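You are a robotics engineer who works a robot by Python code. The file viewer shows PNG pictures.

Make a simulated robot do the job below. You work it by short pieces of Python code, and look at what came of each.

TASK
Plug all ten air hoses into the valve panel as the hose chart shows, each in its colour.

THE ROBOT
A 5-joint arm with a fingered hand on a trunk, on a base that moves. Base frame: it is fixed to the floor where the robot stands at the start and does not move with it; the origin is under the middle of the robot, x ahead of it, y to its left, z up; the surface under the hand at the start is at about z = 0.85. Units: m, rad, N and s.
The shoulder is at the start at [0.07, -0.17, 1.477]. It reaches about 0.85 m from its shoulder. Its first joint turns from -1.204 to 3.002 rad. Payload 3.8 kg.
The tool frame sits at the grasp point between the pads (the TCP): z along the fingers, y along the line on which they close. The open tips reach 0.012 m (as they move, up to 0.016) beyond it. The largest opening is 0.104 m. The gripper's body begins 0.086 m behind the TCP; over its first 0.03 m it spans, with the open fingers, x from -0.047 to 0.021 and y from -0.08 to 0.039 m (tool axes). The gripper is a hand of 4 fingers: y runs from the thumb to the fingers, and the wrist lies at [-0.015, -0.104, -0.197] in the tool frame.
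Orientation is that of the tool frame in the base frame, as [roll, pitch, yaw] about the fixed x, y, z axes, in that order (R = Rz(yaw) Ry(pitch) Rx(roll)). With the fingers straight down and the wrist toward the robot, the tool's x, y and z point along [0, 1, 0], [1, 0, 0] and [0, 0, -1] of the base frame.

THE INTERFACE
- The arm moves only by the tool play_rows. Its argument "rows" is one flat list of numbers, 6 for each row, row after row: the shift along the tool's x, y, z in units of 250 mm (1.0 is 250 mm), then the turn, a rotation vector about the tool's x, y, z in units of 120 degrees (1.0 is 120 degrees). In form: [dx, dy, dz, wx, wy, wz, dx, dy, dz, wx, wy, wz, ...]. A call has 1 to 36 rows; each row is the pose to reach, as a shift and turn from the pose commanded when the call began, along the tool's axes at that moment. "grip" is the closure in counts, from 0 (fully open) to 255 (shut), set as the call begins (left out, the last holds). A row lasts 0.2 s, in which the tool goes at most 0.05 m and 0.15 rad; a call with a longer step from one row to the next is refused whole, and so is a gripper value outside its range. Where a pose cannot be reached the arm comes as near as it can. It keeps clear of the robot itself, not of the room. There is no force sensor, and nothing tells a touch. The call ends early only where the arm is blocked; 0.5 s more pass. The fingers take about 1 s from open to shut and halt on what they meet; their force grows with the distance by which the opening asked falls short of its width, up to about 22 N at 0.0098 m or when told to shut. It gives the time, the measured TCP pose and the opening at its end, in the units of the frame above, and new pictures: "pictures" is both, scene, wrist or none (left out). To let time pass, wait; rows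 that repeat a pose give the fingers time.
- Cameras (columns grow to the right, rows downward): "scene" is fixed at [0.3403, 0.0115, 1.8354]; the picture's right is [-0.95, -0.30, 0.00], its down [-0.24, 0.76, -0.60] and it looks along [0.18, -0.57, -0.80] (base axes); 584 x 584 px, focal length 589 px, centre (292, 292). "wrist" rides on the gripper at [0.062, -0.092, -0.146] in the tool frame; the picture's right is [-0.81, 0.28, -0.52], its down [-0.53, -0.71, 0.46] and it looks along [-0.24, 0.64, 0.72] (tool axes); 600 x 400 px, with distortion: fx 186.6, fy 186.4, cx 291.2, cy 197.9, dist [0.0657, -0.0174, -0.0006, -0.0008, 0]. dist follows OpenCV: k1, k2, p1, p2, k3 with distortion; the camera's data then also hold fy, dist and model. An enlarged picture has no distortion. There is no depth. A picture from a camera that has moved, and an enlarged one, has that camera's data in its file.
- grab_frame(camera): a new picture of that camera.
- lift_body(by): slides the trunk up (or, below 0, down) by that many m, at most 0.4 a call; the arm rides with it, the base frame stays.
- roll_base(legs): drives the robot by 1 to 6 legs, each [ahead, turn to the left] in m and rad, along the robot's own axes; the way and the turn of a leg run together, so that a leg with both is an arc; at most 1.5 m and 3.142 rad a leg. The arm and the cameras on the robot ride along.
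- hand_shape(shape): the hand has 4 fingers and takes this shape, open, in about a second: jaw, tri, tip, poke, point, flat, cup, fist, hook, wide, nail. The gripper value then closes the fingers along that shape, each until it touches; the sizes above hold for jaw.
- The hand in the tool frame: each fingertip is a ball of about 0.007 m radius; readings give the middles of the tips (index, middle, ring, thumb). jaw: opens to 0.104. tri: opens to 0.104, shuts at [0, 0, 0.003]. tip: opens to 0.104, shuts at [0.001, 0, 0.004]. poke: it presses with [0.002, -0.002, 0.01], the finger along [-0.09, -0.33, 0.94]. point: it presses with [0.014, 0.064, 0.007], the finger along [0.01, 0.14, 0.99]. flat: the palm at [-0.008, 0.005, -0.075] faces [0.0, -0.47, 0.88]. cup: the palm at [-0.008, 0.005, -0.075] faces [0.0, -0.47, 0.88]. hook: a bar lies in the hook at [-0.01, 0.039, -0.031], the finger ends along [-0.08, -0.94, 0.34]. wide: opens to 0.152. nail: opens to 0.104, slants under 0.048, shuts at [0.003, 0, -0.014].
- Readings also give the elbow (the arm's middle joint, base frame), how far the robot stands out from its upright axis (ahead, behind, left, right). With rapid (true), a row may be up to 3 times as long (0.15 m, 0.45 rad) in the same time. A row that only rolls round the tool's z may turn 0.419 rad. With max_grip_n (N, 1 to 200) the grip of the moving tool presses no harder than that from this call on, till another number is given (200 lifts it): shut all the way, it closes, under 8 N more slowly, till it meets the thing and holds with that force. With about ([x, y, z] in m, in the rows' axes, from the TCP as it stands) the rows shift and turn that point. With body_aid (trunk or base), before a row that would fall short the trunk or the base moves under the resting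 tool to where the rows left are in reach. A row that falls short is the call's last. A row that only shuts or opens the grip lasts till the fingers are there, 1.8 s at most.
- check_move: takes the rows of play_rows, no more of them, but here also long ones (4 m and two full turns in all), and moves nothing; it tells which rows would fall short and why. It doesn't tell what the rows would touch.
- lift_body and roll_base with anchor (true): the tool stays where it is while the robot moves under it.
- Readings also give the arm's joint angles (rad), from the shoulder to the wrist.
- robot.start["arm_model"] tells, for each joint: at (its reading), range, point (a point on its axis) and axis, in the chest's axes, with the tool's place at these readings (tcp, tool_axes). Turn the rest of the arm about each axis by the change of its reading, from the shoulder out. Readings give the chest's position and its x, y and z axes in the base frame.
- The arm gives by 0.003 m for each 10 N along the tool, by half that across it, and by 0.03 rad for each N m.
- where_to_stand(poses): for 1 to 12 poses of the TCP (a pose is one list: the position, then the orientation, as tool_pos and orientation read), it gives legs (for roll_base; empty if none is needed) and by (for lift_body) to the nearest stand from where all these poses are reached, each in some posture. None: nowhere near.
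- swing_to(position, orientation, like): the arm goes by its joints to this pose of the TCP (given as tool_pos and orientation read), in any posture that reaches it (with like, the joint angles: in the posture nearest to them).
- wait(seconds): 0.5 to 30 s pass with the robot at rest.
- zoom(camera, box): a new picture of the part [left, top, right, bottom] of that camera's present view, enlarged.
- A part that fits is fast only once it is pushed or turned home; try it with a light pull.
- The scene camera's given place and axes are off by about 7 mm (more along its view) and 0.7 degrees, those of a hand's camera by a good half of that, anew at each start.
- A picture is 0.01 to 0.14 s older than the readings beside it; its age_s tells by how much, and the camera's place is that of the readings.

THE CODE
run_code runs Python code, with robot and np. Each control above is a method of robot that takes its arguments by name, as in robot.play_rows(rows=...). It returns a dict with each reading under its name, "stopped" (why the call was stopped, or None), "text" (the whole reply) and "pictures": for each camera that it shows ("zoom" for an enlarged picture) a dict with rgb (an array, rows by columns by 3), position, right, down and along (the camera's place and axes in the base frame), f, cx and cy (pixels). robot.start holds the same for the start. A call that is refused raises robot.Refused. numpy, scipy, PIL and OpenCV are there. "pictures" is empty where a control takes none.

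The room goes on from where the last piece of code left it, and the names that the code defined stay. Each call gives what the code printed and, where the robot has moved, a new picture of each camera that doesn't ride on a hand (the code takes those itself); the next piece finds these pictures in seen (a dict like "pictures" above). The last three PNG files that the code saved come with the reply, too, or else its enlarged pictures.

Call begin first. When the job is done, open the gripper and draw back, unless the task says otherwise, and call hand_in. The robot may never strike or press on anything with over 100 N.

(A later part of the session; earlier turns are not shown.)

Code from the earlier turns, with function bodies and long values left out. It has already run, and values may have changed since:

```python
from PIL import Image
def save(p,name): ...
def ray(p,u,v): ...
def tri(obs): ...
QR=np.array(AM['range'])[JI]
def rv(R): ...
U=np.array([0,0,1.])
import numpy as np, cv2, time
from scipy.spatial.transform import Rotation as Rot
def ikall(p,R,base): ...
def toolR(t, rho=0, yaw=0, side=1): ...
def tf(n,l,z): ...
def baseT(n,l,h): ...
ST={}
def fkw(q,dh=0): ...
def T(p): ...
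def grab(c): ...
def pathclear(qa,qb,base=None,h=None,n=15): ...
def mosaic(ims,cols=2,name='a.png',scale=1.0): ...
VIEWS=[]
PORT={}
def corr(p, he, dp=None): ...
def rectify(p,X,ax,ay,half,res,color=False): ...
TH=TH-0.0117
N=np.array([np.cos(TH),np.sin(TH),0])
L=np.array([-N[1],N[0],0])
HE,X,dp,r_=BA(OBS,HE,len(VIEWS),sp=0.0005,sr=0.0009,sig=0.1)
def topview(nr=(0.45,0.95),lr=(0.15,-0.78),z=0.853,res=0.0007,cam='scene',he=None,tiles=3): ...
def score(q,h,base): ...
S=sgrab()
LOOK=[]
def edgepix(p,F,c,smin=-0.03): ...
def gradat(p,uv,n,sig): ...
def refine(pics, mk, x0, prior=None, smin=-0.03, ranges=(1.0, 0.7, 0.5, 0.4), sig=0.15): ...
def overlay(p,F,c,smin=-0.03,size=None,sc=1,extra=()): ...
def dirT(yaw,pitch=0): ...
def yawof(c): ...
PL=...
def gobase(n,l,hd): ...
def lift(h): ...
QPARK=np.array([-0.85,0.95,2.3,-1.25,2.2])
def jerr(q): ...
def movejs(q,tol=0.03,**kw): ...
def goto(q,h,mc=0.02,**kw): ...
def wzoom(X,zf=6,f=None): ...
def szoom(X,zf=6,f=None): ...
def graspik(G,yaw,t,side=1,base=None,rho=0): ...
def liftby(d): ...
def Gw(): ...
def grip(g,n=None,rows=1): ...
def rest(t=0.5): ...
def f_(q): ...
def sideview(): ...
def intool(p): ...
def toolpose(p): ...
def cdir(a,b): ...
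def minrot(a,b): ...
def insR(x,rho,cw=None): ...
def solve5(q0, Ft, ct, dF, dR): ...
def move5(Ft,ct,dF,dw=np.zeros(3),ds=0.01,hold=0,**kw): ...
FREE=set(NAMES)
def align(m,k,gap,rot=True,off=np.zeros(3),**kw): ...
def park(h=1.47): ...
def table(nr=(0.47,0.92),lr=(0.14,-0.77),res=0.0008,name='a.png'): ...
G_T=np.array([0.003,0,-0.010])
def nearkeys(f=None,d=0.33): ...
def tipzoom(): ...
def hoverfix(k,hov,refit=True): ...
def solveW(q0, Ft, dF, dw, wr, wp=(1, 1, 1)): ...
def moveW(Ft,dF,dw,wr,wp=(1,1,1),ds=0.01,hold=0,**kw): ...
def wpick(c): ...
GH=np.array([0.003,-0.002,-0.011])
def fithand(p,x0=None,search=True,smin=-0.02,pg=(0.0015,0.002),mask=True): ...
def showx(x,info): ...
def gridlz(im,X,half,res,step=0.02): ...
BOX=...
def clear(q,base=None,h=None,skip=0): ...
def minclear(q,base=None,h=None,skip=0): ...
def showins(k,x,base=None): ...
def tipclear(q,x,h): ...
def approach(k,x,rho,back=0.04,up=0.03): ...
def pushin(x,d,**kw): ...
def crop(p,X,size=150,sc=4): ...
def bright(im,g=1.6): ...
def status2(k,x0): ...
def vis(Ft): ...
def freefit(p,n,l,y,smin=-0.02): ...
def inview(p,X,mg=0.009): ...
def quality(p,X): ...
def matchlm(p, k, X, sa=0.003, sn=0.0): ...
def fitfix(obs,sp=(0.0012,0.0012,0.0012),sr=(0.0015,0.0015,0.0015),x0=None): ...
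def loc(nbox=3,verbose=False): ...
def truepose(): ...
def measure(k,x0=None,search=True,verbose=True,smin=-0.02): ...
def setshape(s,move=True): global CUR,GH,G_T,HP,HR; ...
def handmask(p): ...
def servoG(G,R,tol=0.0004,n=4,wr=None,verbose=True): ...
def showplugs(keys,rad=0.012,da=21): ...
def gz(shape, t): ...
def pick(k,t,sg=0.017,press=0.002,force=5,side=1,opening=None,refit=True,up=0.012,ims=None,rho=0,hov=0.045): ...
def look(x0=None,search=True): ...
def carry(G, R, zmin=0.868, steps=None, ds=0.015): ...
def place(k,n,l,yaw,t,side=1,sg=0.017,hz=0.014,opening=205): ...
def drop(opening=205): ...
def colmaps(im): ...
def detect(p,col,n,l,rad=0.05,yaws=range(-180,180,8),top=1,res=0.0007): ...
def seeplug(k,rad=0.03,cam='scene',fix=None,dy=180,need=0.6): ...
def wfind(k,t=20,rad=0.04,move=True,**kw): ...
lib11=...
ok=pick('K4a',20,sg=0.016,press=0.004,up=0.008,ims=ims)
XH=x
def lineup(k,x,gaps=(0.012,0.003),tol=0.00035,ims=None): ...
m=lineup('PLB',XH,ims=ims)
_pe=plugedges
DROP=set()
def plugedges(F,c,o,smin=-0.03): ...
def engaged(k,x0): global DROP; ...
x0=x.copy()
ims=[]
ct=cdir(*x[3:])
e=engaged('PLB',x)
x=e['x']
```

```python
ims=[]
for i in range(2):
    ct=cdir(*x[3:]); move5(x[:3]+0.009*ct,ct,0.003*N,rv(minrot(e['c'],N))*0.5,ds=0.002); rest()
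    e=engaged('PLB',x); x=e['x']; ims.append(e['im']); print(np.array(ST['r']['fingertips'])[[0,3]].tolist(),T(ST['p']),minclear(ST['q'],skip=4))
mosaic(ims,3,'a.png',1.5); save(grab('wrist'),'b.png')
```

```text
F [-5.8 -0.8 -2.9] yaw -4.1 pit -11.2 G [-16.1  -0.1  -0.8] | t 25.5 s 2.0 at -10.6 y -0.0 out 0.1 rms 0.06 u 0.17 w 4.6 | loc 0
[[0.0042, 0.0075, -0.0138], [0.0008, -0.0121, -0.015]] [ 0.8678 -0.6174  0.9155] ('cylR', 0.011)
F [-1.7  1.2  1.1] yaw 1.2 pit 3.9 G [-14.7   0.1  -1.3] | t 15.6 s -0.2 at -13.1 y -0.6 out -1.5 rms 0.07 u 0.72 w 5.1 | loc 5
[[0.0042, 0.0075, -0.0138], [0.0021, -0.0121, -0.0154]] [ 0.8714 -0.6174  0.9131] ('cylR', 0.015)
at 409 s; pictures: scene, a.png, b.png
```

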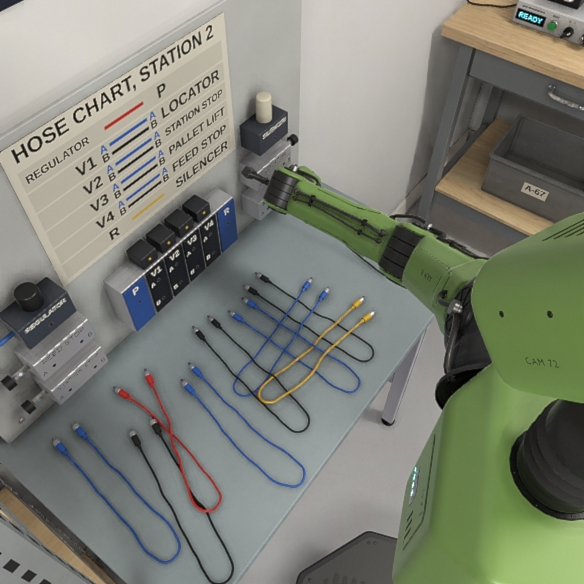

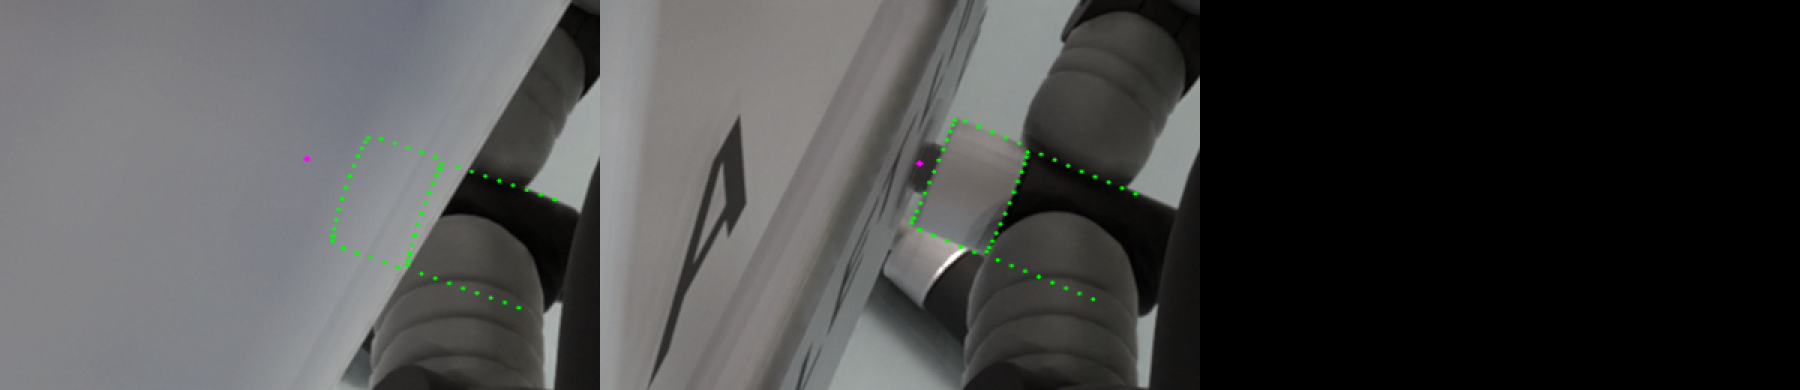

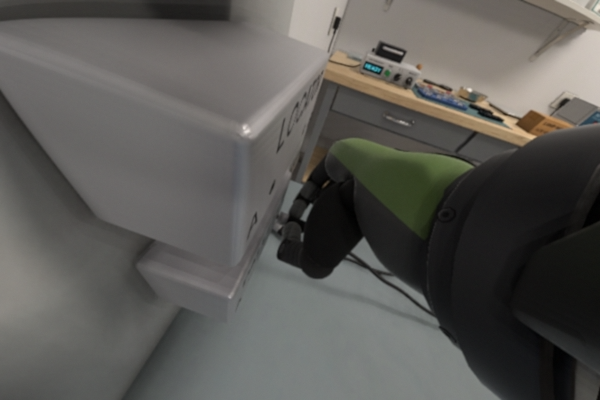

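```python
ims=[]
for d in (0.003*N+0.001*U,0.003*N):
    pushin(x,d); e=engaged('PLB',x); x=e['x']; ims.append(e['im']); print(T(ST['p']))
    if T(e['F']-PORT['PLB'])[0]>-0.0003: break
mosaic(ims,3,'a.png',1.5)
```

```text
F [0.2 7.4 8.8] yaw 1.4 pit 4.3 G [-12.9   0.2  -0.9] | t 15.1 s -0.4 at -14.0 y -6.0 out -9.3 rms 0.12 u 0.61 w 5.1 | loc 3
[ 0.873  -0.6166  0.9154]
at 410 s; pictures: scene, a.png
```

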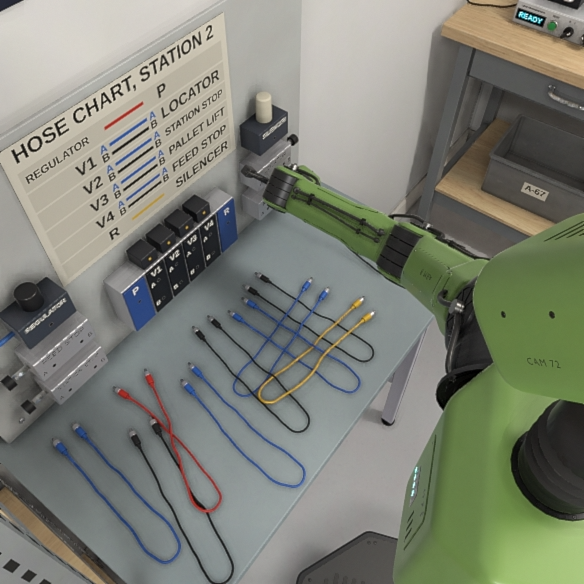

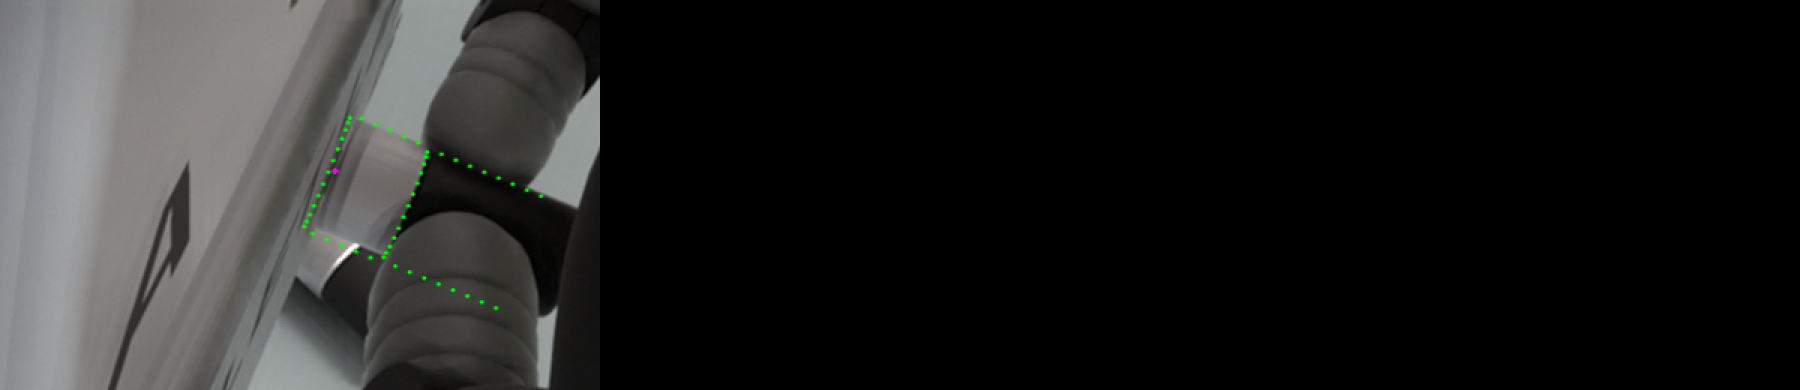

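```python
def ringgap(k,ims=None,pw=None,cam='wrist'):
    # gap between collar and face, plug taken as lying on the port's axis
    global DROP
    if pw is None: pw,tp,tR=truepose()
    DROP={2,6,4}; p={a:b for a,b in pw.items()}
    try:
        gs=np.arange(-0.001,0.009,0.00025); sc=[]
        for g in gs:
            uv,n,G=edgepix(p,PORT[k]-g*N,N,-0.0125); m=(G==3); sc.append(np.median(gradat(p,uv[m],n[m],1.5)))
        g=gs[int(np.argmax(sc))]
        x,info=refine([p],lambda x:[(PORT[k]-x[0]*N+x[1]*L+x[2]*U,dirT(x[3],x[4]))],[g,0,0,0,0],lambda x:np.r_[x[1:3]/0.0004,x[3:]/0.04],-0.0125,ranges=(0.9,0.6,0.4))
        if ims is not None:
            q=dict(pw); q['rgb']=bright(pw['rgb'],1.3); ims.append(overlay(q,PORT[k]-x[0]*N+x[1]*L+x[2]*U,dirT(x[3],x[4]),-0.0125,size=260,extra=[PORT[k]]))
    finally: DROP=set()
    return round(x[0]*1000,2),round(float(max(sc)),1),np.degrees(x[3:]).round(1)
x=np.r_[GH+0.013*cdir(np.radians(16),0),np.radians(16),0]; ims=[]
for d in (0.002,-0.005,-0.005,-0.003):
    pushin(x,d*N); print(d,ringgap('PLB',ims),T(ST['p']),ST['w'],ST['li']['n'])
mosaic(ims,4,'a.png')
```

```text
0.002 (np.float64(-0.21), 28.4, array([2.3, 2.1])) [ 0.874  -0.6185  0.9139] 0.0056 3
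-0.005 (np.float64(-0.08), 29.5, array([2. , 0.8])) [ 0.8737 -0.6185  0.9144] 0.0051 2
-0.005 (np.float64(0.13), 34.2, array([1. , 0.5])) [ 0.8705 -0.6174  0.9155] 0.0038 5
-0.003 (np.float64(0.16), 31.3, array([-0.1,  0.2])) [ 0.8707 -0.6175  0.9169] 0.0038 5
at 416 s; pictures: scene, a.png
```

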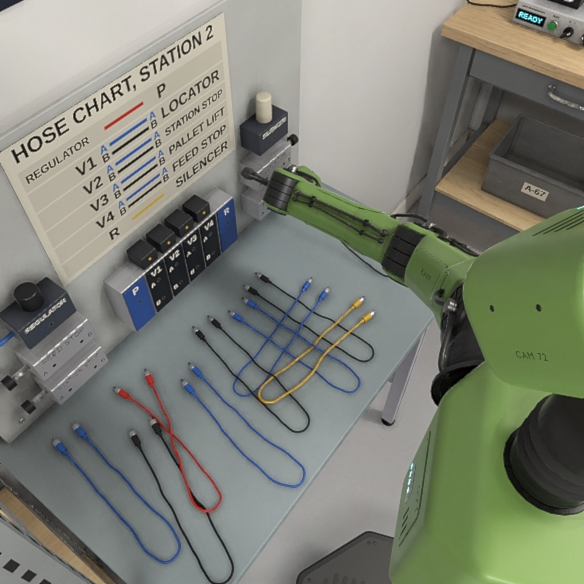

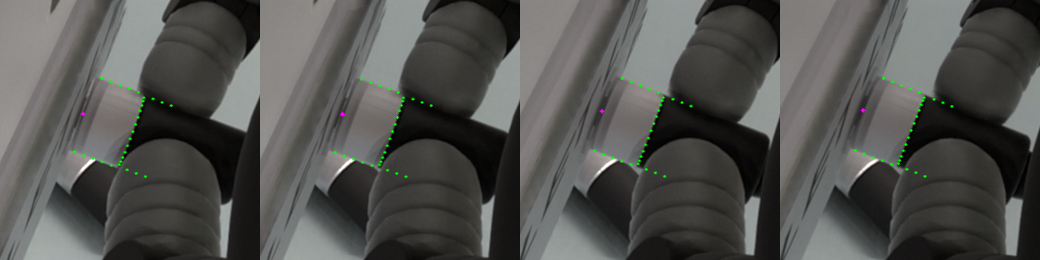

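```python
def release(opening=208):
    grip(opening,200); rest()
    c=ST['R']@cdir(np.radians(16),0); up=-ST['R'][:,2]; up=up-(up@N)*N; up/=np.linalg.norm(up)
    ct=cdir(np.arcsin(np.clip(ST['R'][:,2]@N,-1,1)),0)
    move5(G_T,ct,-0.012*N); move5(G_T,ct,-0.01*N+0.014*up); move5(G_T,ct,-0.025*N+0.006*up); rest()
pushin(x,0.002*N); release(); ims=[]
fx,li=loc(); pw=corr(wzoom(PORT['PLB']-0.015*N),np.zeros(6),fx); print(ringgap('PLB',ims,pw)); ims.append(pw)
park(); ps=szoom(PORT['PLB']); print(ringgap('PLB',ims,ps)); ims.append(szoom(tf(0.78,-0.6,0.88),3))
mosaic([ims[1],ims[3]],2,'a.png')
```

```text
(np.float64(0.55), 31.3, array([-0.5,  1.8]))
short by [-0.03   0.034  0.     0.013  0.039]
[]
(np.float64(0.9), 34.1, array([-0.4,  1.2]))
at 430 s; pictures: scene, a.png
```

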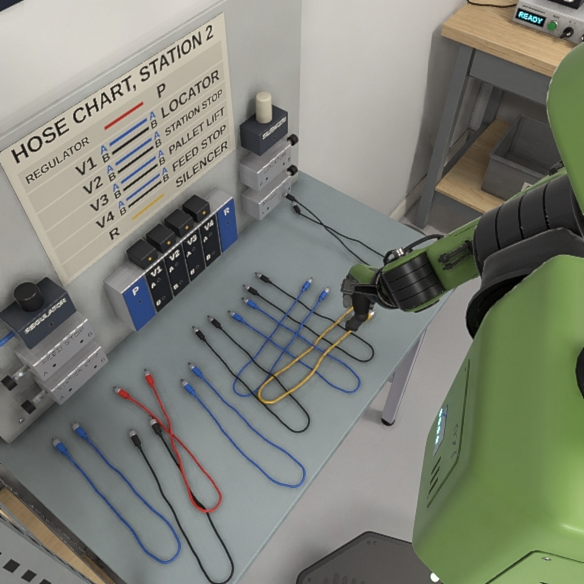

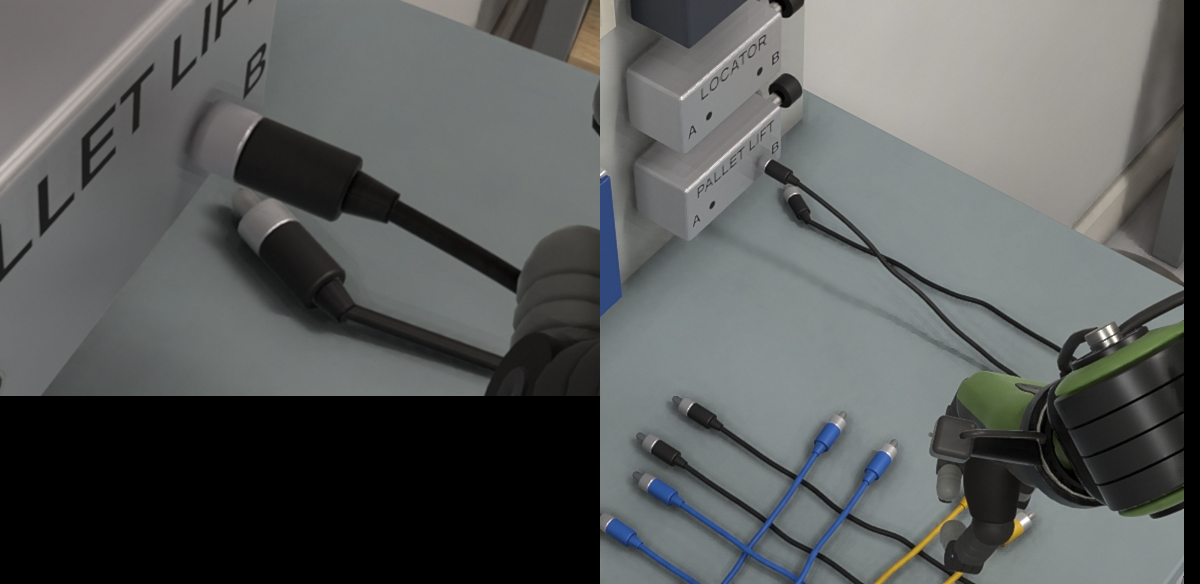

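```python
def seated(k,p,ims=None,size=260,sc=1):
    global DROP
    DROP={2,6,4}
    try:
        gs=np.arange(-0.001,0.009,0.00025); s_=[]
        for g in gs:
            uv,n,G=edgepix(p,PORT[k]-g*N,N); s_.append(np.mean(np.sqrt(gradat(p,uv[np.isin(G,(3,5))],n[np.isin(G,(3,5))],1.2))))
        g=gs[int(np.argmax(s_))]
        mk=lambda x:[(PORT[k]-x[0]*N+x[1]*L+x[2]*U,dirT(x[3],x[4]))]
        x,info=refine([p],mk,[g,0,0,0,0],lambda x:np.r_[x[1:3]/0.0002,x[3:]/0.02],ranges=(0.9,0.6,0.4))
        G_=info['tg'][0][4]; w_=info['tg'][0][2]; r_=info['rr'][0]*0.15/np.maximum(w_,1e-6)
        if ims is not None:
            q=dict(p); q['rgb']=bright(p['rgb'],1.3); ims.append(overlay(q,*mk(x)[0],size=size,sc=sc))
    finally: DROP=set()
    return 'gap %.2f off %s ang %s rms %.2f used %.2f'%(x[0]*1000,(x[1:3]*1000).round(1),np.degrees(x[3:]).round(1),info['rms'][0],info['used'][0])
ims=[]; print(seated('PLB',pw,ims,500,2))
for i in range(2):
    ps=szoom(PORT['PLB']); print(seated('PLB',ps,ims if i else None,500,4)); rest(20)
mosaic(ims,2,'a.png')
```

```text
gap 0.44 off [ 0.1 -0.1] ang [-0.2  2.4] rms 0.06 used 0.93
gap 0.91 off [ 0.2 -0.2] ang [-1.1  0.9] rms 0.13 used 0.91
gap 0.90 off [ 0.2 -0.2] ang [-1.1  1. ] rms 0.12 used 0.89
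at 470 s; pictures: scene, a.png
```

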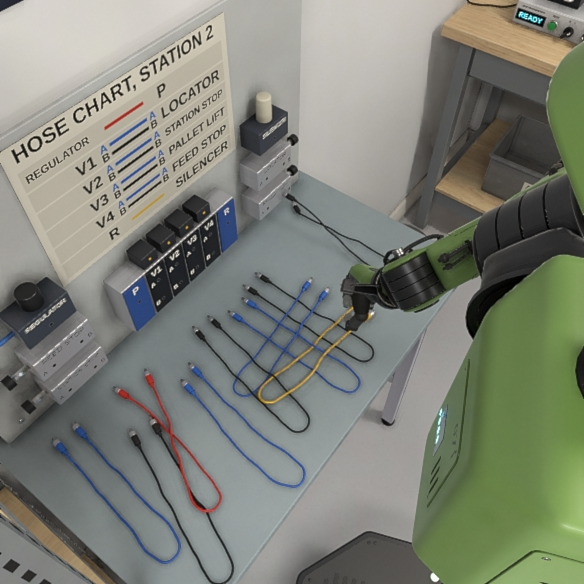

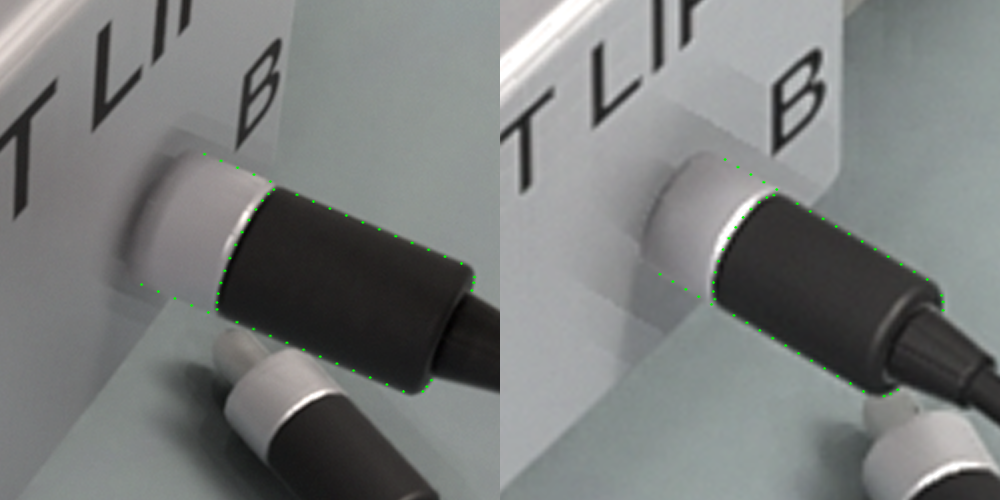

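```python
DONE={'PLB':'K4a'}; del PL['K4a']
QASIDE=np.array([-1.0,1.25,1.35,-0.9,2.2]); print(T(fkw(QASIDE)[0]),pathclear(ST['q'],QASIDE))
movejs(QASIDE); rest(); _=table(res=0.0008)
# rack: rear upright slots and shelf corner seen in the earlier wrist views
print('shelf rear corner',T(tri([(LOOK[0],722/1.5,45/1.5),(LOOK[1],490/1.5,(838-600)/1.5)])[0]))
print('shelf front corner',T(tri([(LOOK[0],440/1.5,65/1.5),(LOOK[1],345/1.5,(760-600)/1.5)])[0]))
v0=corr(VIEWS[0]['z']['L'],HE,dp[0]); v1=corr(VIEWS[1]['z']['L'],HE,dp[1])
def ptsl(p,u,v,l):
    o,d=ray(p,u,v); return T(o+d*(l-o@L)/(d@L))
for l_ in (0.16,0.2,0.24): print(l_,ptsl(S,20,565,l_),ptsl(LOOK[0],440/1.5,250/1.5,l_),ptsl(LOOK[1],270/1.5,390/1.5,l_))
```

```text
[ 0.5909 -0.7792  0.9969] 0.10682813914970625
shelf rear corner [0.9578 0.1514 1.2269]
shelf front corner [0.5674 0.196  1.2196]
0.16 [0.4906 0.16   1.4468] [0.5618 0.16   0.8932] [0.5497 0.16   0.864 ]
0.2 [0.6872 0.2    1.0138] [0.5678 0.2    0.8553] [0.5729 0.2    0.8316]
0.24 [0.8838 0.24   0.5808] [0.5737 0.24   0.8173] [0.596  0.24   0.7992]
at 475 s; pictures: scene, a.png
```

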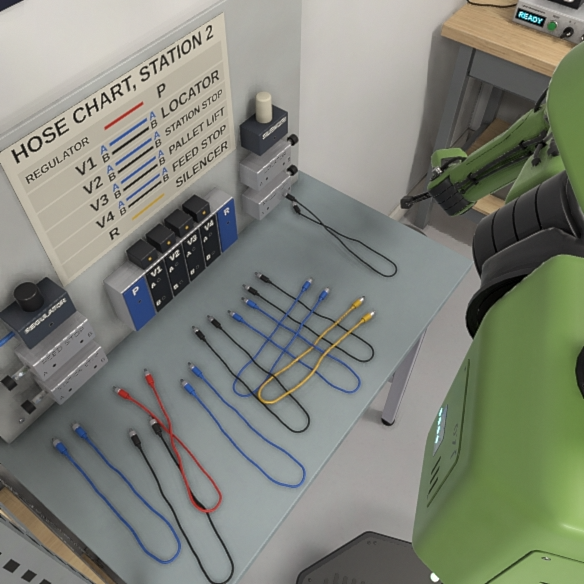

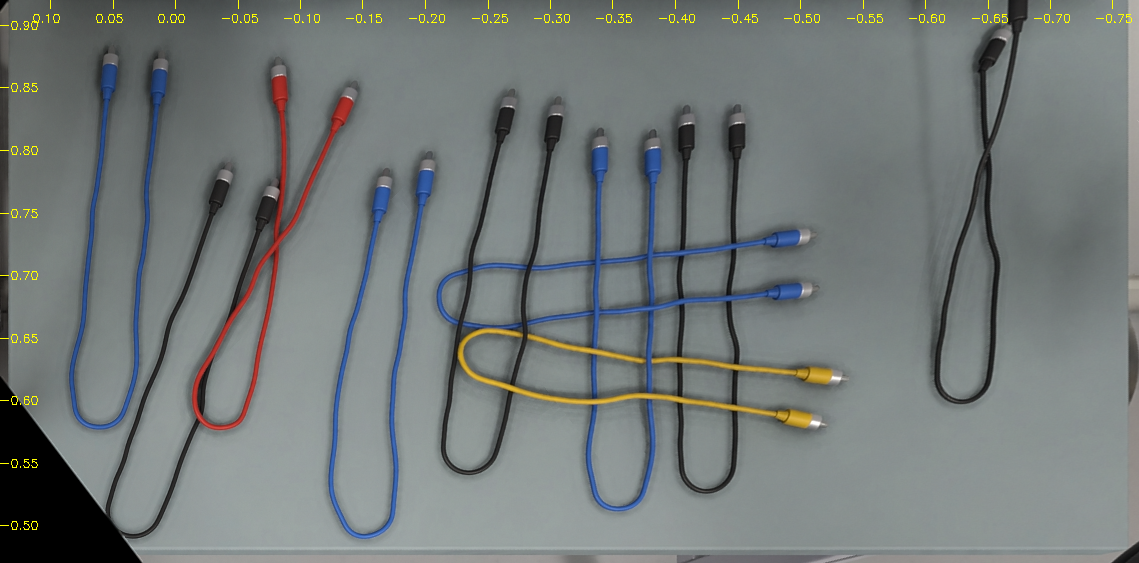

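```python
BOX['rack']=([0.53,0.155,0],[1.1,1.3,2.0])
def carry(G,R,steps=None,ds=0.015,step=0.04):
    G0=Gw(); R0_=ST['R']; w=rv(R@R0_.T); ns=steps or int(max(np.linalg.norm(G-G0)/step,np.linalg.norm(w)/0.25))+1
    plan=[]; qp=ST['q']; hp=ST['cp'][2]
    for s in np.linspace(0,1,ns+1)[1:]:
        Gs=G0+(G-G0)*s; Rs=Rot.from_rotvec(w*s).as_matrix()@R0_
        sols=[a for a in ikall(Gs-Rs@G_T,Rs,ST['base']) if 0.95<a[1]<1.485]; assert sols,'carry: no ik at %.2f'%s
        q,h=min(sols,key=lambda a:np.abs(a[0]-qp).max()); assert np.abs(q-qp).max()<0.9,'carry: jump'
        c=min(min(clear(qp+(q-qp)*u,None,max(h,hp),4).values()) for u in np.linspace(0,1,6)); assert c>0.002,c
        plan.append((q,h)); qp,hp=q,h
    for q,h in plan:
        n_=int(abs(h-ST['cp'][2])/0.008)+1; q0=ST['q']; h0=ST['cp'][2]; hc=h0
        for s in np.linspace(0,1,n_+1)[1:]:
            qs=q0+(q-q0)*s; d=(h-h0)/n_
            if d>0.001: liftby(d)
            movejs(qs,ds=ds,da=0.08)
            if d<-0.001: liftby(d)
def reach(pts,t,side=1,base=None):
    out=[]
    for n,l,y in pts:
        R=toolR(np.radians(t),0,np.radians(y),side); b=ST['base'] if base is None else base
        s=[(q,h) for q,h in ikall(tf(n,l,0.856)-R@G_T,R,b) if score(q,h,b)[0]>0.08 and score(q,h,b)[1]>0.005 and 0.98<h<1.44 and q[2]>0.3]
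        out.append(max([round(h,2) for q,h in s]) if s else None)
    return out
for t in (10,20):
    print(t,reach([(0.70,-0.656,0),(0.65,-0.67,0),(0.6,-0.685,0),(0.55,-0.7,0),(0.7,-0.7,0),(0.7,-0.7,20),(0.78,-0.69,0)],t))
```

```text
10 [None, None, None, None, None, None, None]
20 [None, None, None, np.float64(1.43), None, None, None]
at 475 s; pictures: none, as the robot has not moved
```

```python
lib13=r'''
def margin(q,h,base,hmax,mc):
    m=min((q-QR[:,0]).min(),(QR[:,1]-q).min())
    s=min(m/0.3,(hmax-h)/0.06,(h-1.12)/0.06,(q[2]-0.35)/0.4,(1.9-abs(q[3]))/0.3,1.0)
    if s>0: s=min(s,(min(clear(q,base,h,9).values())-mc)/0.004)
    return s
def pickscore(base,n,l,y,t=20,side=1):
    R=toolR(np.radians(t),0,np.radians(y),side)
    return max([margin(q,h,base,1.44,0.003) for q,h in ikall(tf(n,l,0.856)-R@G_T,R,base)]+[-1])
XNOM=lambda t=19:np.r_[GH+0.0145*cdir(np.radians(t),0),np.radians(t),0]
def portscore(base,k,rhos,t=19,best=False):
    x=XNOM(t); out=[(-1,None)]
    for rho in rhos:
        R=insR(x,np.radians(rho))
        for q,h in ikall(PORT[k]-R@x[:3],R,base): out.append((margin(q,h,base,1.48,0.004),rho))
    b=max(out,key=lambda a:a[0])
    return b if best else b[0]
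def findstand(picks=(),ports=(),nbs=(0.2,0.14,0.07,0.0),hds=range(-12,73,6),show=3):
    def sc(b,floor):
        s=1
        for a in picks:
            s=min(s,pickscore(b,*a))
            if s<=floor: return s
        for a in ports:
            s=min(s,portscore(b,*a))
            if s<=floor: return s
        return s
    cur=sc(ST['base'],-1); ls=[a[1] for a in picks]+[PORT[a[0]]@L for a in ports]; out=[]
    for nb in nbs:
        for hd in hds:
            for lb in np.arange(max(max(ls)-0.3,-0.75),min(min(ls)+0.85,0.5),0.04):
                s=sc(baseT(nb,lb,np.radians(hd)),0.05)
                if s>0.05: out.append((s,nb,lb,hd))
    cb=T(ST['cp']); ch=np.degrees(ST['base'][2]-TH)
    out.sort(key=lambda o:-o[0]+0.3*np.hypot(o[1]-cb[0],o[2]-cb[1])+0.002*abs(o[3]-ch))
    res=[]
    for o in out[:8]:
        r=np.mean([sc(baseT(o[1]+a,o[2]+b,np.radians(o[3]+c)),-1) for a,b,c in ((0,0.015,1),(0,-0.015,-1),(0.012,0,0),(-0.012,0,0))])
        res.append((round(float(min(r,o[0])),2),o[1],round(float(o[2]),3),o[3]))
    res.sort(key=lambda o:-round(o[0],1)); print('current %.2f'%cur,'of',len(out),res[:show]); return cur,(res[0] if res else None)
def drive(n,l,hd):
    if jerr(QPARK)>0.1: park()
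    return gobase(n,l,hd)
def park(h=1.47):
    h0=ST['cp'][2]
    if h>h0:
        c=min(min(clear(ST['q'],None,hh,9).values()) for hh in np.linspace(h0+0.01,h,8))
        if c<0.02:
            moveW(G_T,-0.05*N,np.zeros(3),0.02*np.eye(3)); c=min(min(clear(ST['q'],None,hh,9).values()) for hh in np.linspace(h0+0.01,h,8)); assert c>0.012,c
        lift(h)
    c=min(min(clear(ST['q']+(QPARK-ST['q'])*s).values()) for s in np.linspace(0.1,1,12)); assert c>0.025,c
    movejs(QPARK,tol=0.06); rest()
'''
exec(lib13)
t0=time.time()
findstand([(0.70,-0.656,0,15),(0.55,-0.7,0,15)])
findstand([(0.70,-0.656,0,15),(0.55,-0.7,0,15),(0.72,-0.69,0,20)])
findstand([(0.72,-0.69,0,20)],[('V3B',(0,10,20))])
findstand([(0.81,-0.47,0,20)],[('LOB',(-15,-10,-5,0))])
findstand([(0.82,-0.24,-10,20)],[('STB',(-15,-10,-5,0,5))])
print(time.time()-t0)
```

```text
current -1.00 of 58 [(0.83, 0.2, -0.31, 24), (0.78, 0.2, -0.27, 18), (0.72, 0.2, -0.27, 12)]
current -1.00 of 58 [(0.82, 0.2, -0.31, 24), (0.78, 0.2, -0.27, 18), (0.72, 0.2, -0.27, 12)]
current -1.00 of 0 []
current 1.00 of 75 [(1.0, 0.2, -0.11, 24), (1.0, 0.2, -0.07, 18), (1.0, 0.14, -0.15, 30)]
current -1.00 of 11 [(0.43, 0.2, 0.266, 24), (0.22, 0.2, 0.186, 30), (0.19, 0.2, 0.226, 30)]
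5.3949384689331055
at 475 s; pictures: none, as the robot has not moved
```

```python
def hosegrab(n,l,yaw,t,side=1,opening=212,press=0.002,force=5,ims=None):
    t=np.radians(t); z0=gz(ST['r']['shape'],t); G=tf(n,l,z0)
    q,h=graspik(G,np.radians(yaw),t,side); goto(q,h+0.04,mc=0.012,grip=opening,max_grip_n=200)
    liftby(z0+0.012-Gw()[2]); rest()
    d=G-Gw(); moveW(G_T,d*[1,1,0],np.zeros(3),wpick(dirT(np.radians(yaw))),(1,1,0.3)); rest()
    liftby(z0-press-0.001-Gw()[2]); rest()
    if ims is not None: ims.append(bright(tipzoom()['rgb'][:300,50:450],1.3))
    grip(255,force); rest(); liftby(0.006+press); rest()
    if ims is not None: ims.append(bright(tipzoom()['rgb'][:300,50:450],1.3))
    print('hose width',ST['w'])
def hoseat(col,n,l,rad=0.015,p=None):
    # centre line point and direction of a hose lying on the table near n,l
    X=tf(n,l,0.8525); p=szoom(X) if p is None else p; res=0.0004
    B=colmaps(rectify(p,X,-L,-N,(0.05,0.05),res,True))[0][col]; c0=B.shape[0]//2
    gy,gx=np.nonzero(B>0.6); P=np.c_[-(gy-c0)*res,-(gx-c0)*res]; P0=P[np.argmin(np.linalg.norm(P,axis=1))]; assert np.linalg.norm(P0)<rad
    Q=P[np.linalg.norm(P-P0,axis=1)<0.012]; mu=Q.mean(0); v=np.linalg.svd(Q-mu)[2][0]; v=v*np.sign(v[0]); mu=mu-(mu@v)*v
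    return n+mu[0],l+mu[1],float(np.degrees(np.arctan2(v[1],v[0])))
hp=hoseat('K',0.70,-0.656); print(hp)
drive(0.2,-0.31,24); ims=[]
hosegrab(hp[0],hp[1],0,15,ims=ims)
carry(tf(0.59,-0.69,Gw()[2]),toolR(np.radians(15))); rest(); ims.append(bright(tipzoom()['rgb'][:300,50:450],1.3))
mosaic(ims,3,'a.png')
```

```text
(np.float64(0.6999381648943382), np.float64(-0.6567303599991053), -4.83934182198929)
legs [[0.0, 0.667], [-0.261, 0.0], [0.0, -0.698], [0.136, 0.0], [0.0, 0.07]] 0.16396482346091923
tcp(T) [ 0.5825 -0.5395  1.0104] q [-0.855  0.958  2.306 -1.251  2.208] h 1.469 base(T) [ 0.2002 -0.3139] hd 24.6 w 0.0199
hose width 0.0
at 504 s; pictures: scene, a.png
```

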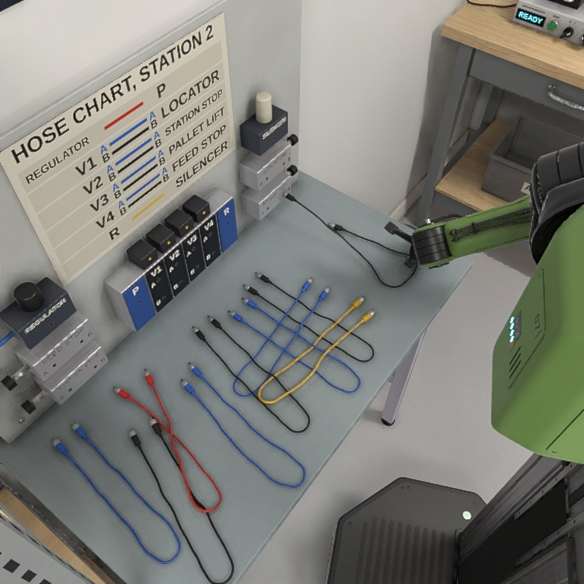

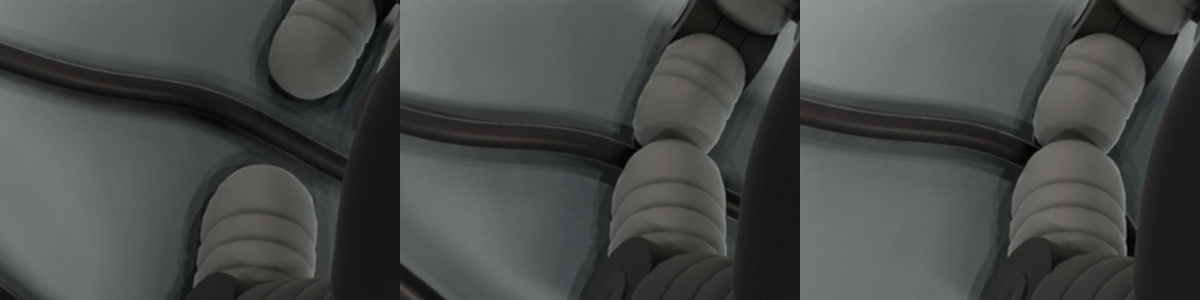

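```python
def aside():
    park(); movejs(QASIDE,tol=0.06); rest()
drop(212); aside(); PL['K4b']=(0.76,-0.68,-30); seeplug('K4b',0.05)
_=table(lr=(-0.2,-0.77),res=0.001)
n,l,y=PL['K4b']; print([round(pickscore(ST['base'],n,l,y,t),2) for t in (15,20,25)])
findstand([(n,l,y,20)],[('V3B',(0,10,20))])
```

```text
K4b scene (0.7980,-0.6958,53.0) det 1.71 rms 0.15 used 0.86
[-1, np.float64(0.5), 1.0]
current -1.00 of 60 [(0.65, 0.2, -0.199, 36), (0.66, 0.14, -0.319, 48), (0.67, 0.14, -0.239, 42)]
at 515 s; pictures: scene, a.png
```

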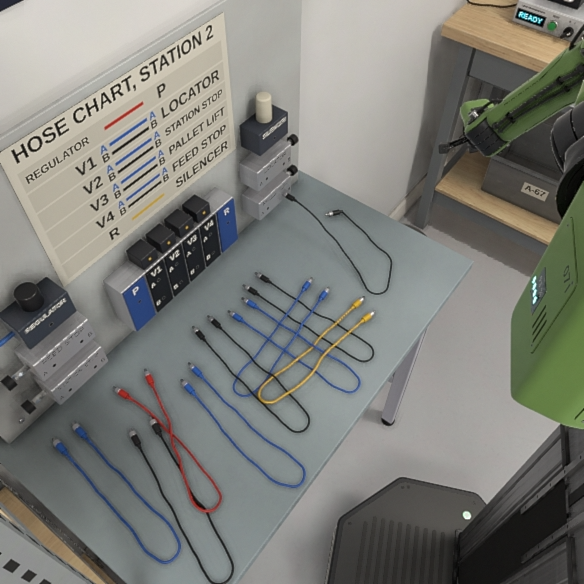

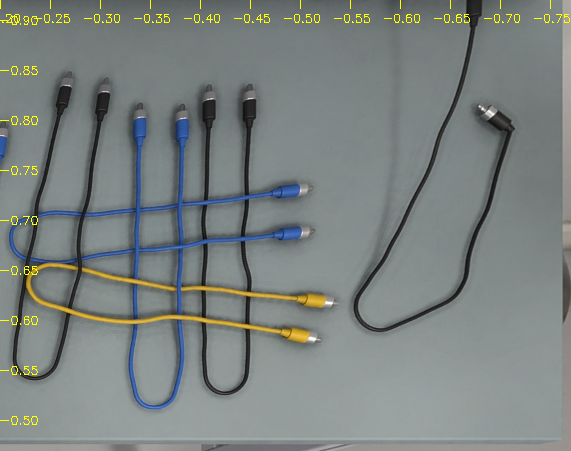

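```python
cur,st=findstand([(*PL['K3a'],30),(*PL['K3b'],30),(0.81,-0.515,-10,30),(0.81,-0.455,-5,30),(*PL['K4b'],20)],[('V3B',(0,10,20))])
cur,st2=findstand([(*PL['K3a'],30),(*PL['K3b'],30),(0.81,-0.515,-10,30),(0.81,-0.455,-5,30)])
```

```text
current -1.00 of 31 [(0.5, 0.2, -0.119, 30), (0.36, 0.14, -0.239, 42), (0.44, 0.07, -0.319, 54)]
current -1.00 of 95 [(0.97, 0.2, -0.066, 24), (0.97, 0.14, -0.106, 30), (0.97, 0.14, -0.146, 36)]
at 515 s; pictures: none, as the robot has not moved
```

```python
drive(0.2,-0.125,30); setshape('tip'); ims=[]
seeplug('K3b',0.012); seeplug('K3a',0.012)
ok=pick('K3b',30,press=0.003,ims=ims); assert ok
place('K3b',0.815,-0.52,-12,30,opening=208)
ok=pick('K3a',30,press=0.003,ims=ims,opening=210); assert ok
place('K3a',0.81,-0.455,-8,30,opening=208)
aside(); ims.append(topview((0.47,0.92),(-0.2,-0.77),res=0.001)); mosaic(ims[:2],1,'b.png'); Image.fromarray(ims[2]).save('a.png')
```

```text
legs [[0.0, -0.08], [-0.144, 0.0], [0.0, 0.698], [0.275, 0.0], [0.0, -0.524]] 0.15934212754069987
tcp(T) [ 0.6057 -0.3001  1.0079] q [-0.846  0.932  2.302 -1.255  2.185] h 1.470 base(T) [ 0.2015 -0.1184] hd 30.8 w 0.0174
K3b scene (0.8079,-0.4471,-0.3) det 1.92 rms 0.12 used 0.89
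K3a scene (0.8073,-0.4068,-0.3) det 1.96 rms 0.09 used 0.90
pick K3b [-0.26  0.83  1.56 -1.35  2.49] 1.349 ('table', 0.018) ('table', 0.063)
  refit [ 0.2 -0. ] -0.2 rms 0.06 used 0.92
  err [ -0.9   0.7 -18.5] [-0.1  0.1 -0.2] loc 8
  err [  0.4   0.  -19.8] [ 0.2 -0.4 -0.2] loc 8
  down [-0.7 -1.  -3.6] [[-0.0004, 0.0181, 0.0052], [0.0005, -0.0191, 0.0029]]
  width 0.0175 0.0
Traceback (most recent call last):
  File "code81", line 3, in <module>
    ok=pick('K3b',30,press=0.003,ims=ims); assert ok
                                                  ^^
AssertionError
at 540 s; pictures: scene, 1144_zoom.png, 1145_zoom.png, 1146_zoom.png
```

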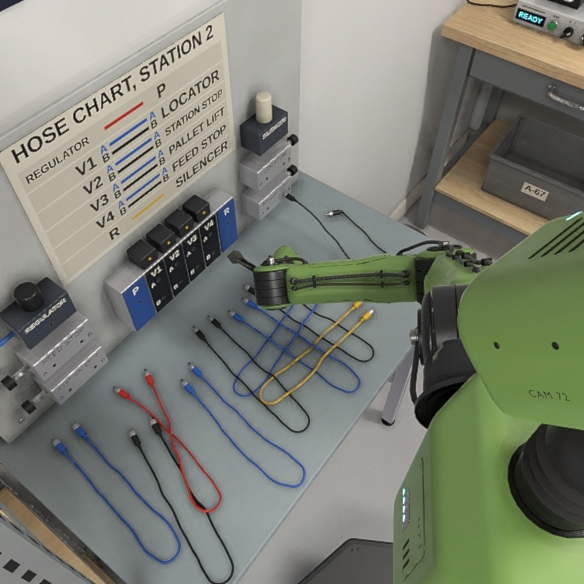

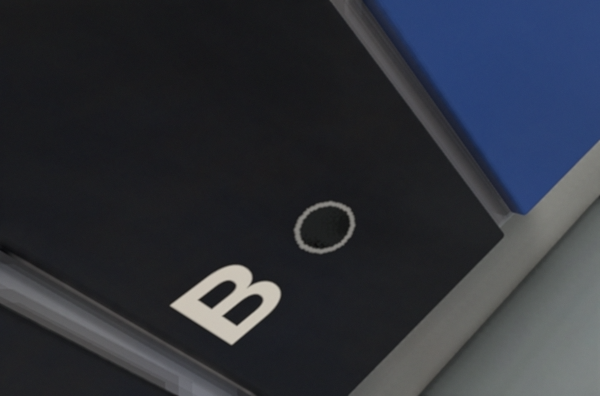

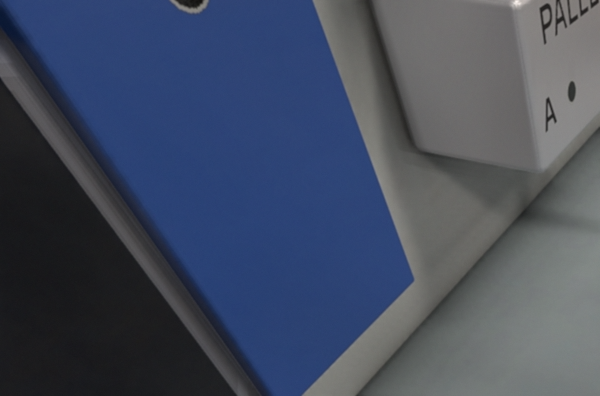

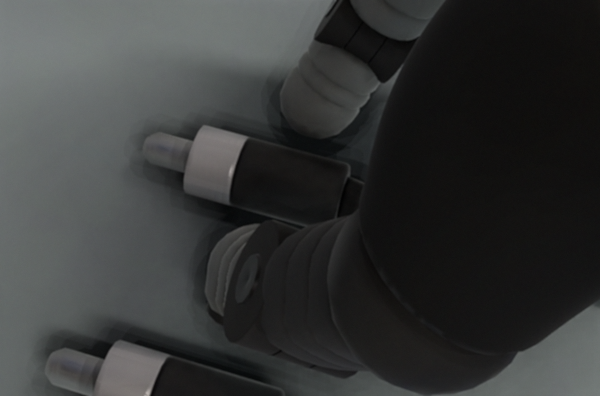

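```python
def blank(): Image.fromarray(np.zeros((8,8,3),np.uint8)).save('a.png')
blank()
lib11=lib11.replace("grip(255,force); rest(); w0=ST['w']","""for fn in (force,force+3,force+7,force+12):
        grip(255,fn); rest(); w0=ST['w']
        if w0<0.0105: break
    if fn>force: print('  closed at',fn)
    if shape=='tip' and fn>force: grip(255,force)""")
_c=carry; exec(lib11); carry=_c
grip(205,200); ims=[]
wfind('K3b',30,0.02)
ok=pick('K3b',30,press=0.0015,ims=ims); assert ok
place('K3b',0.815,-0.52,-12,30,opening=208)
wfind('K3a',30,0.02)
ok=pick('K3a',30,press=0.0015,ims=ims,opening=208); assert ok
place('K3a',0.81,-0.455,-8,30,opening=208)
aside(); _=table(lr=(-0.2,-0.77),res=0.001)
```

```text
K3b wrist (0.8075,-0.4469,-0.2) det 2.00 rms 0.07 used 0.97
pick K3b [-0.26  0.83  1.56 -1.35  2.5 ] 1.349 ('table', 0.018) ('table', 0.063)
  refit [0. 0.] 0.1 rms 0.09 used 0.98
  err [  1.9   1.3 -19.6] [-0.2 -0.1  0.3] loc 8
  err [ -0.4  -0.4 -19.4] [-0.1 -0.6 -0.2] loc 8
  down [-0.7 -1.4 -2.1] [[0.0004, 0.0176, 0.0034], [0.0008, -0.0194, 0.003]]
  width 0.0078 0.0052
K3a wrist (0.8076,-0.4092,-0.6) det 2.00 rms 0.08 used 0.95
pick K3a [-0.22  0.82  1.71 -1.54  2.47] 1.312 ('table', 0.018) ('table', 0.063)
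  refit [-0.1  0. ] -0.1 rms 0.08 used 0.96
  err [  1.2   0.2 -19.7] [-0.1 -0.   0. ] loc 11
  err [ -0.7  -0.7 -19.5] [-0.2 -0.1  0. ] loc 11
  err [  0.    0.3 -19.3] [-0.1 -0.   0. ] loc 11
  down [ 0.8 -0.5 -2.1] [[-0.0002, 0.0163, 0.0048], [0.0009, -0.016, 0.0029]]
  width 0.0079 0.0061
at 607 s; pictures: scene, a.png
```

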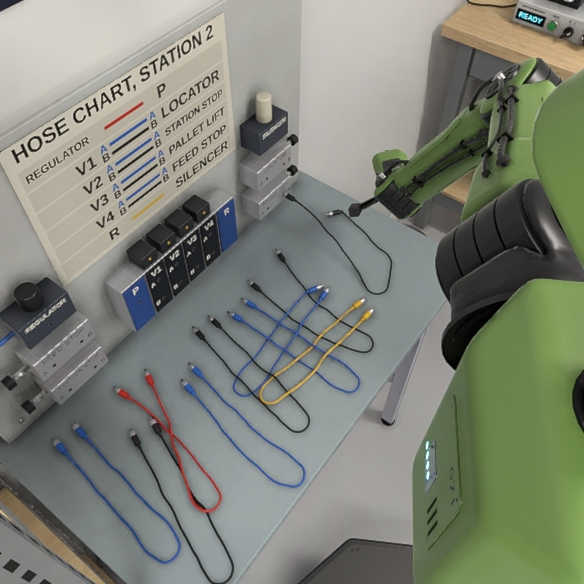

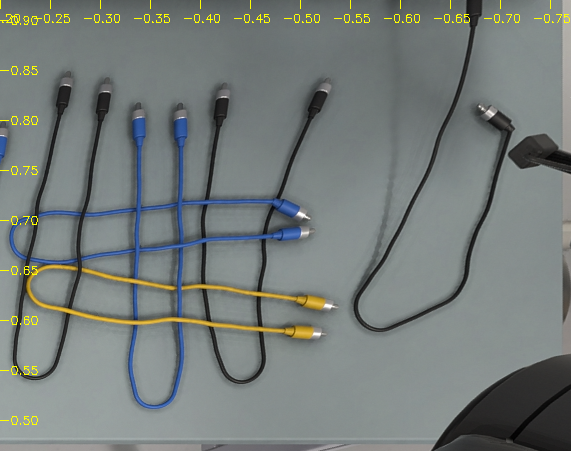

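```python
blank(); hp=hoseat('K',0.765,-0.413); print(hp)
setshape('nail'); park(); ims=[]
hosegrab(hp[0],hp[1],-4,22,opening=218,ims=ims)
carry(Gw()-0.044*L+0.003*N,toolR(np.radians(22),0,np.radians(-6))); drop(215)
aside(); _=table(lr=(-0.2,-0.77),res=0.001)
PL['K3a']=(0.81,-0.455,-5)
for k in ('K3a','K3b','K4b'): seeplug(k,0.025)
```

```text
(np.float64(0.7650063143645908), np.float64(-0.41295755493608166), -8.461582451417424)
hose width 0.0
K3a scene (0.8051,-0.4451,58.7) det 1.79 rms 0.15 used 0.91
K3b scene (0.8202,-0.4986,-25.5) det 2.05 rms 0.11 used 0.89
K4b scene (0.7981,-0.6958,52.8) det 1.69 rms 0.15 used 0.81
at 649 s; pictures: scene, a.png
```

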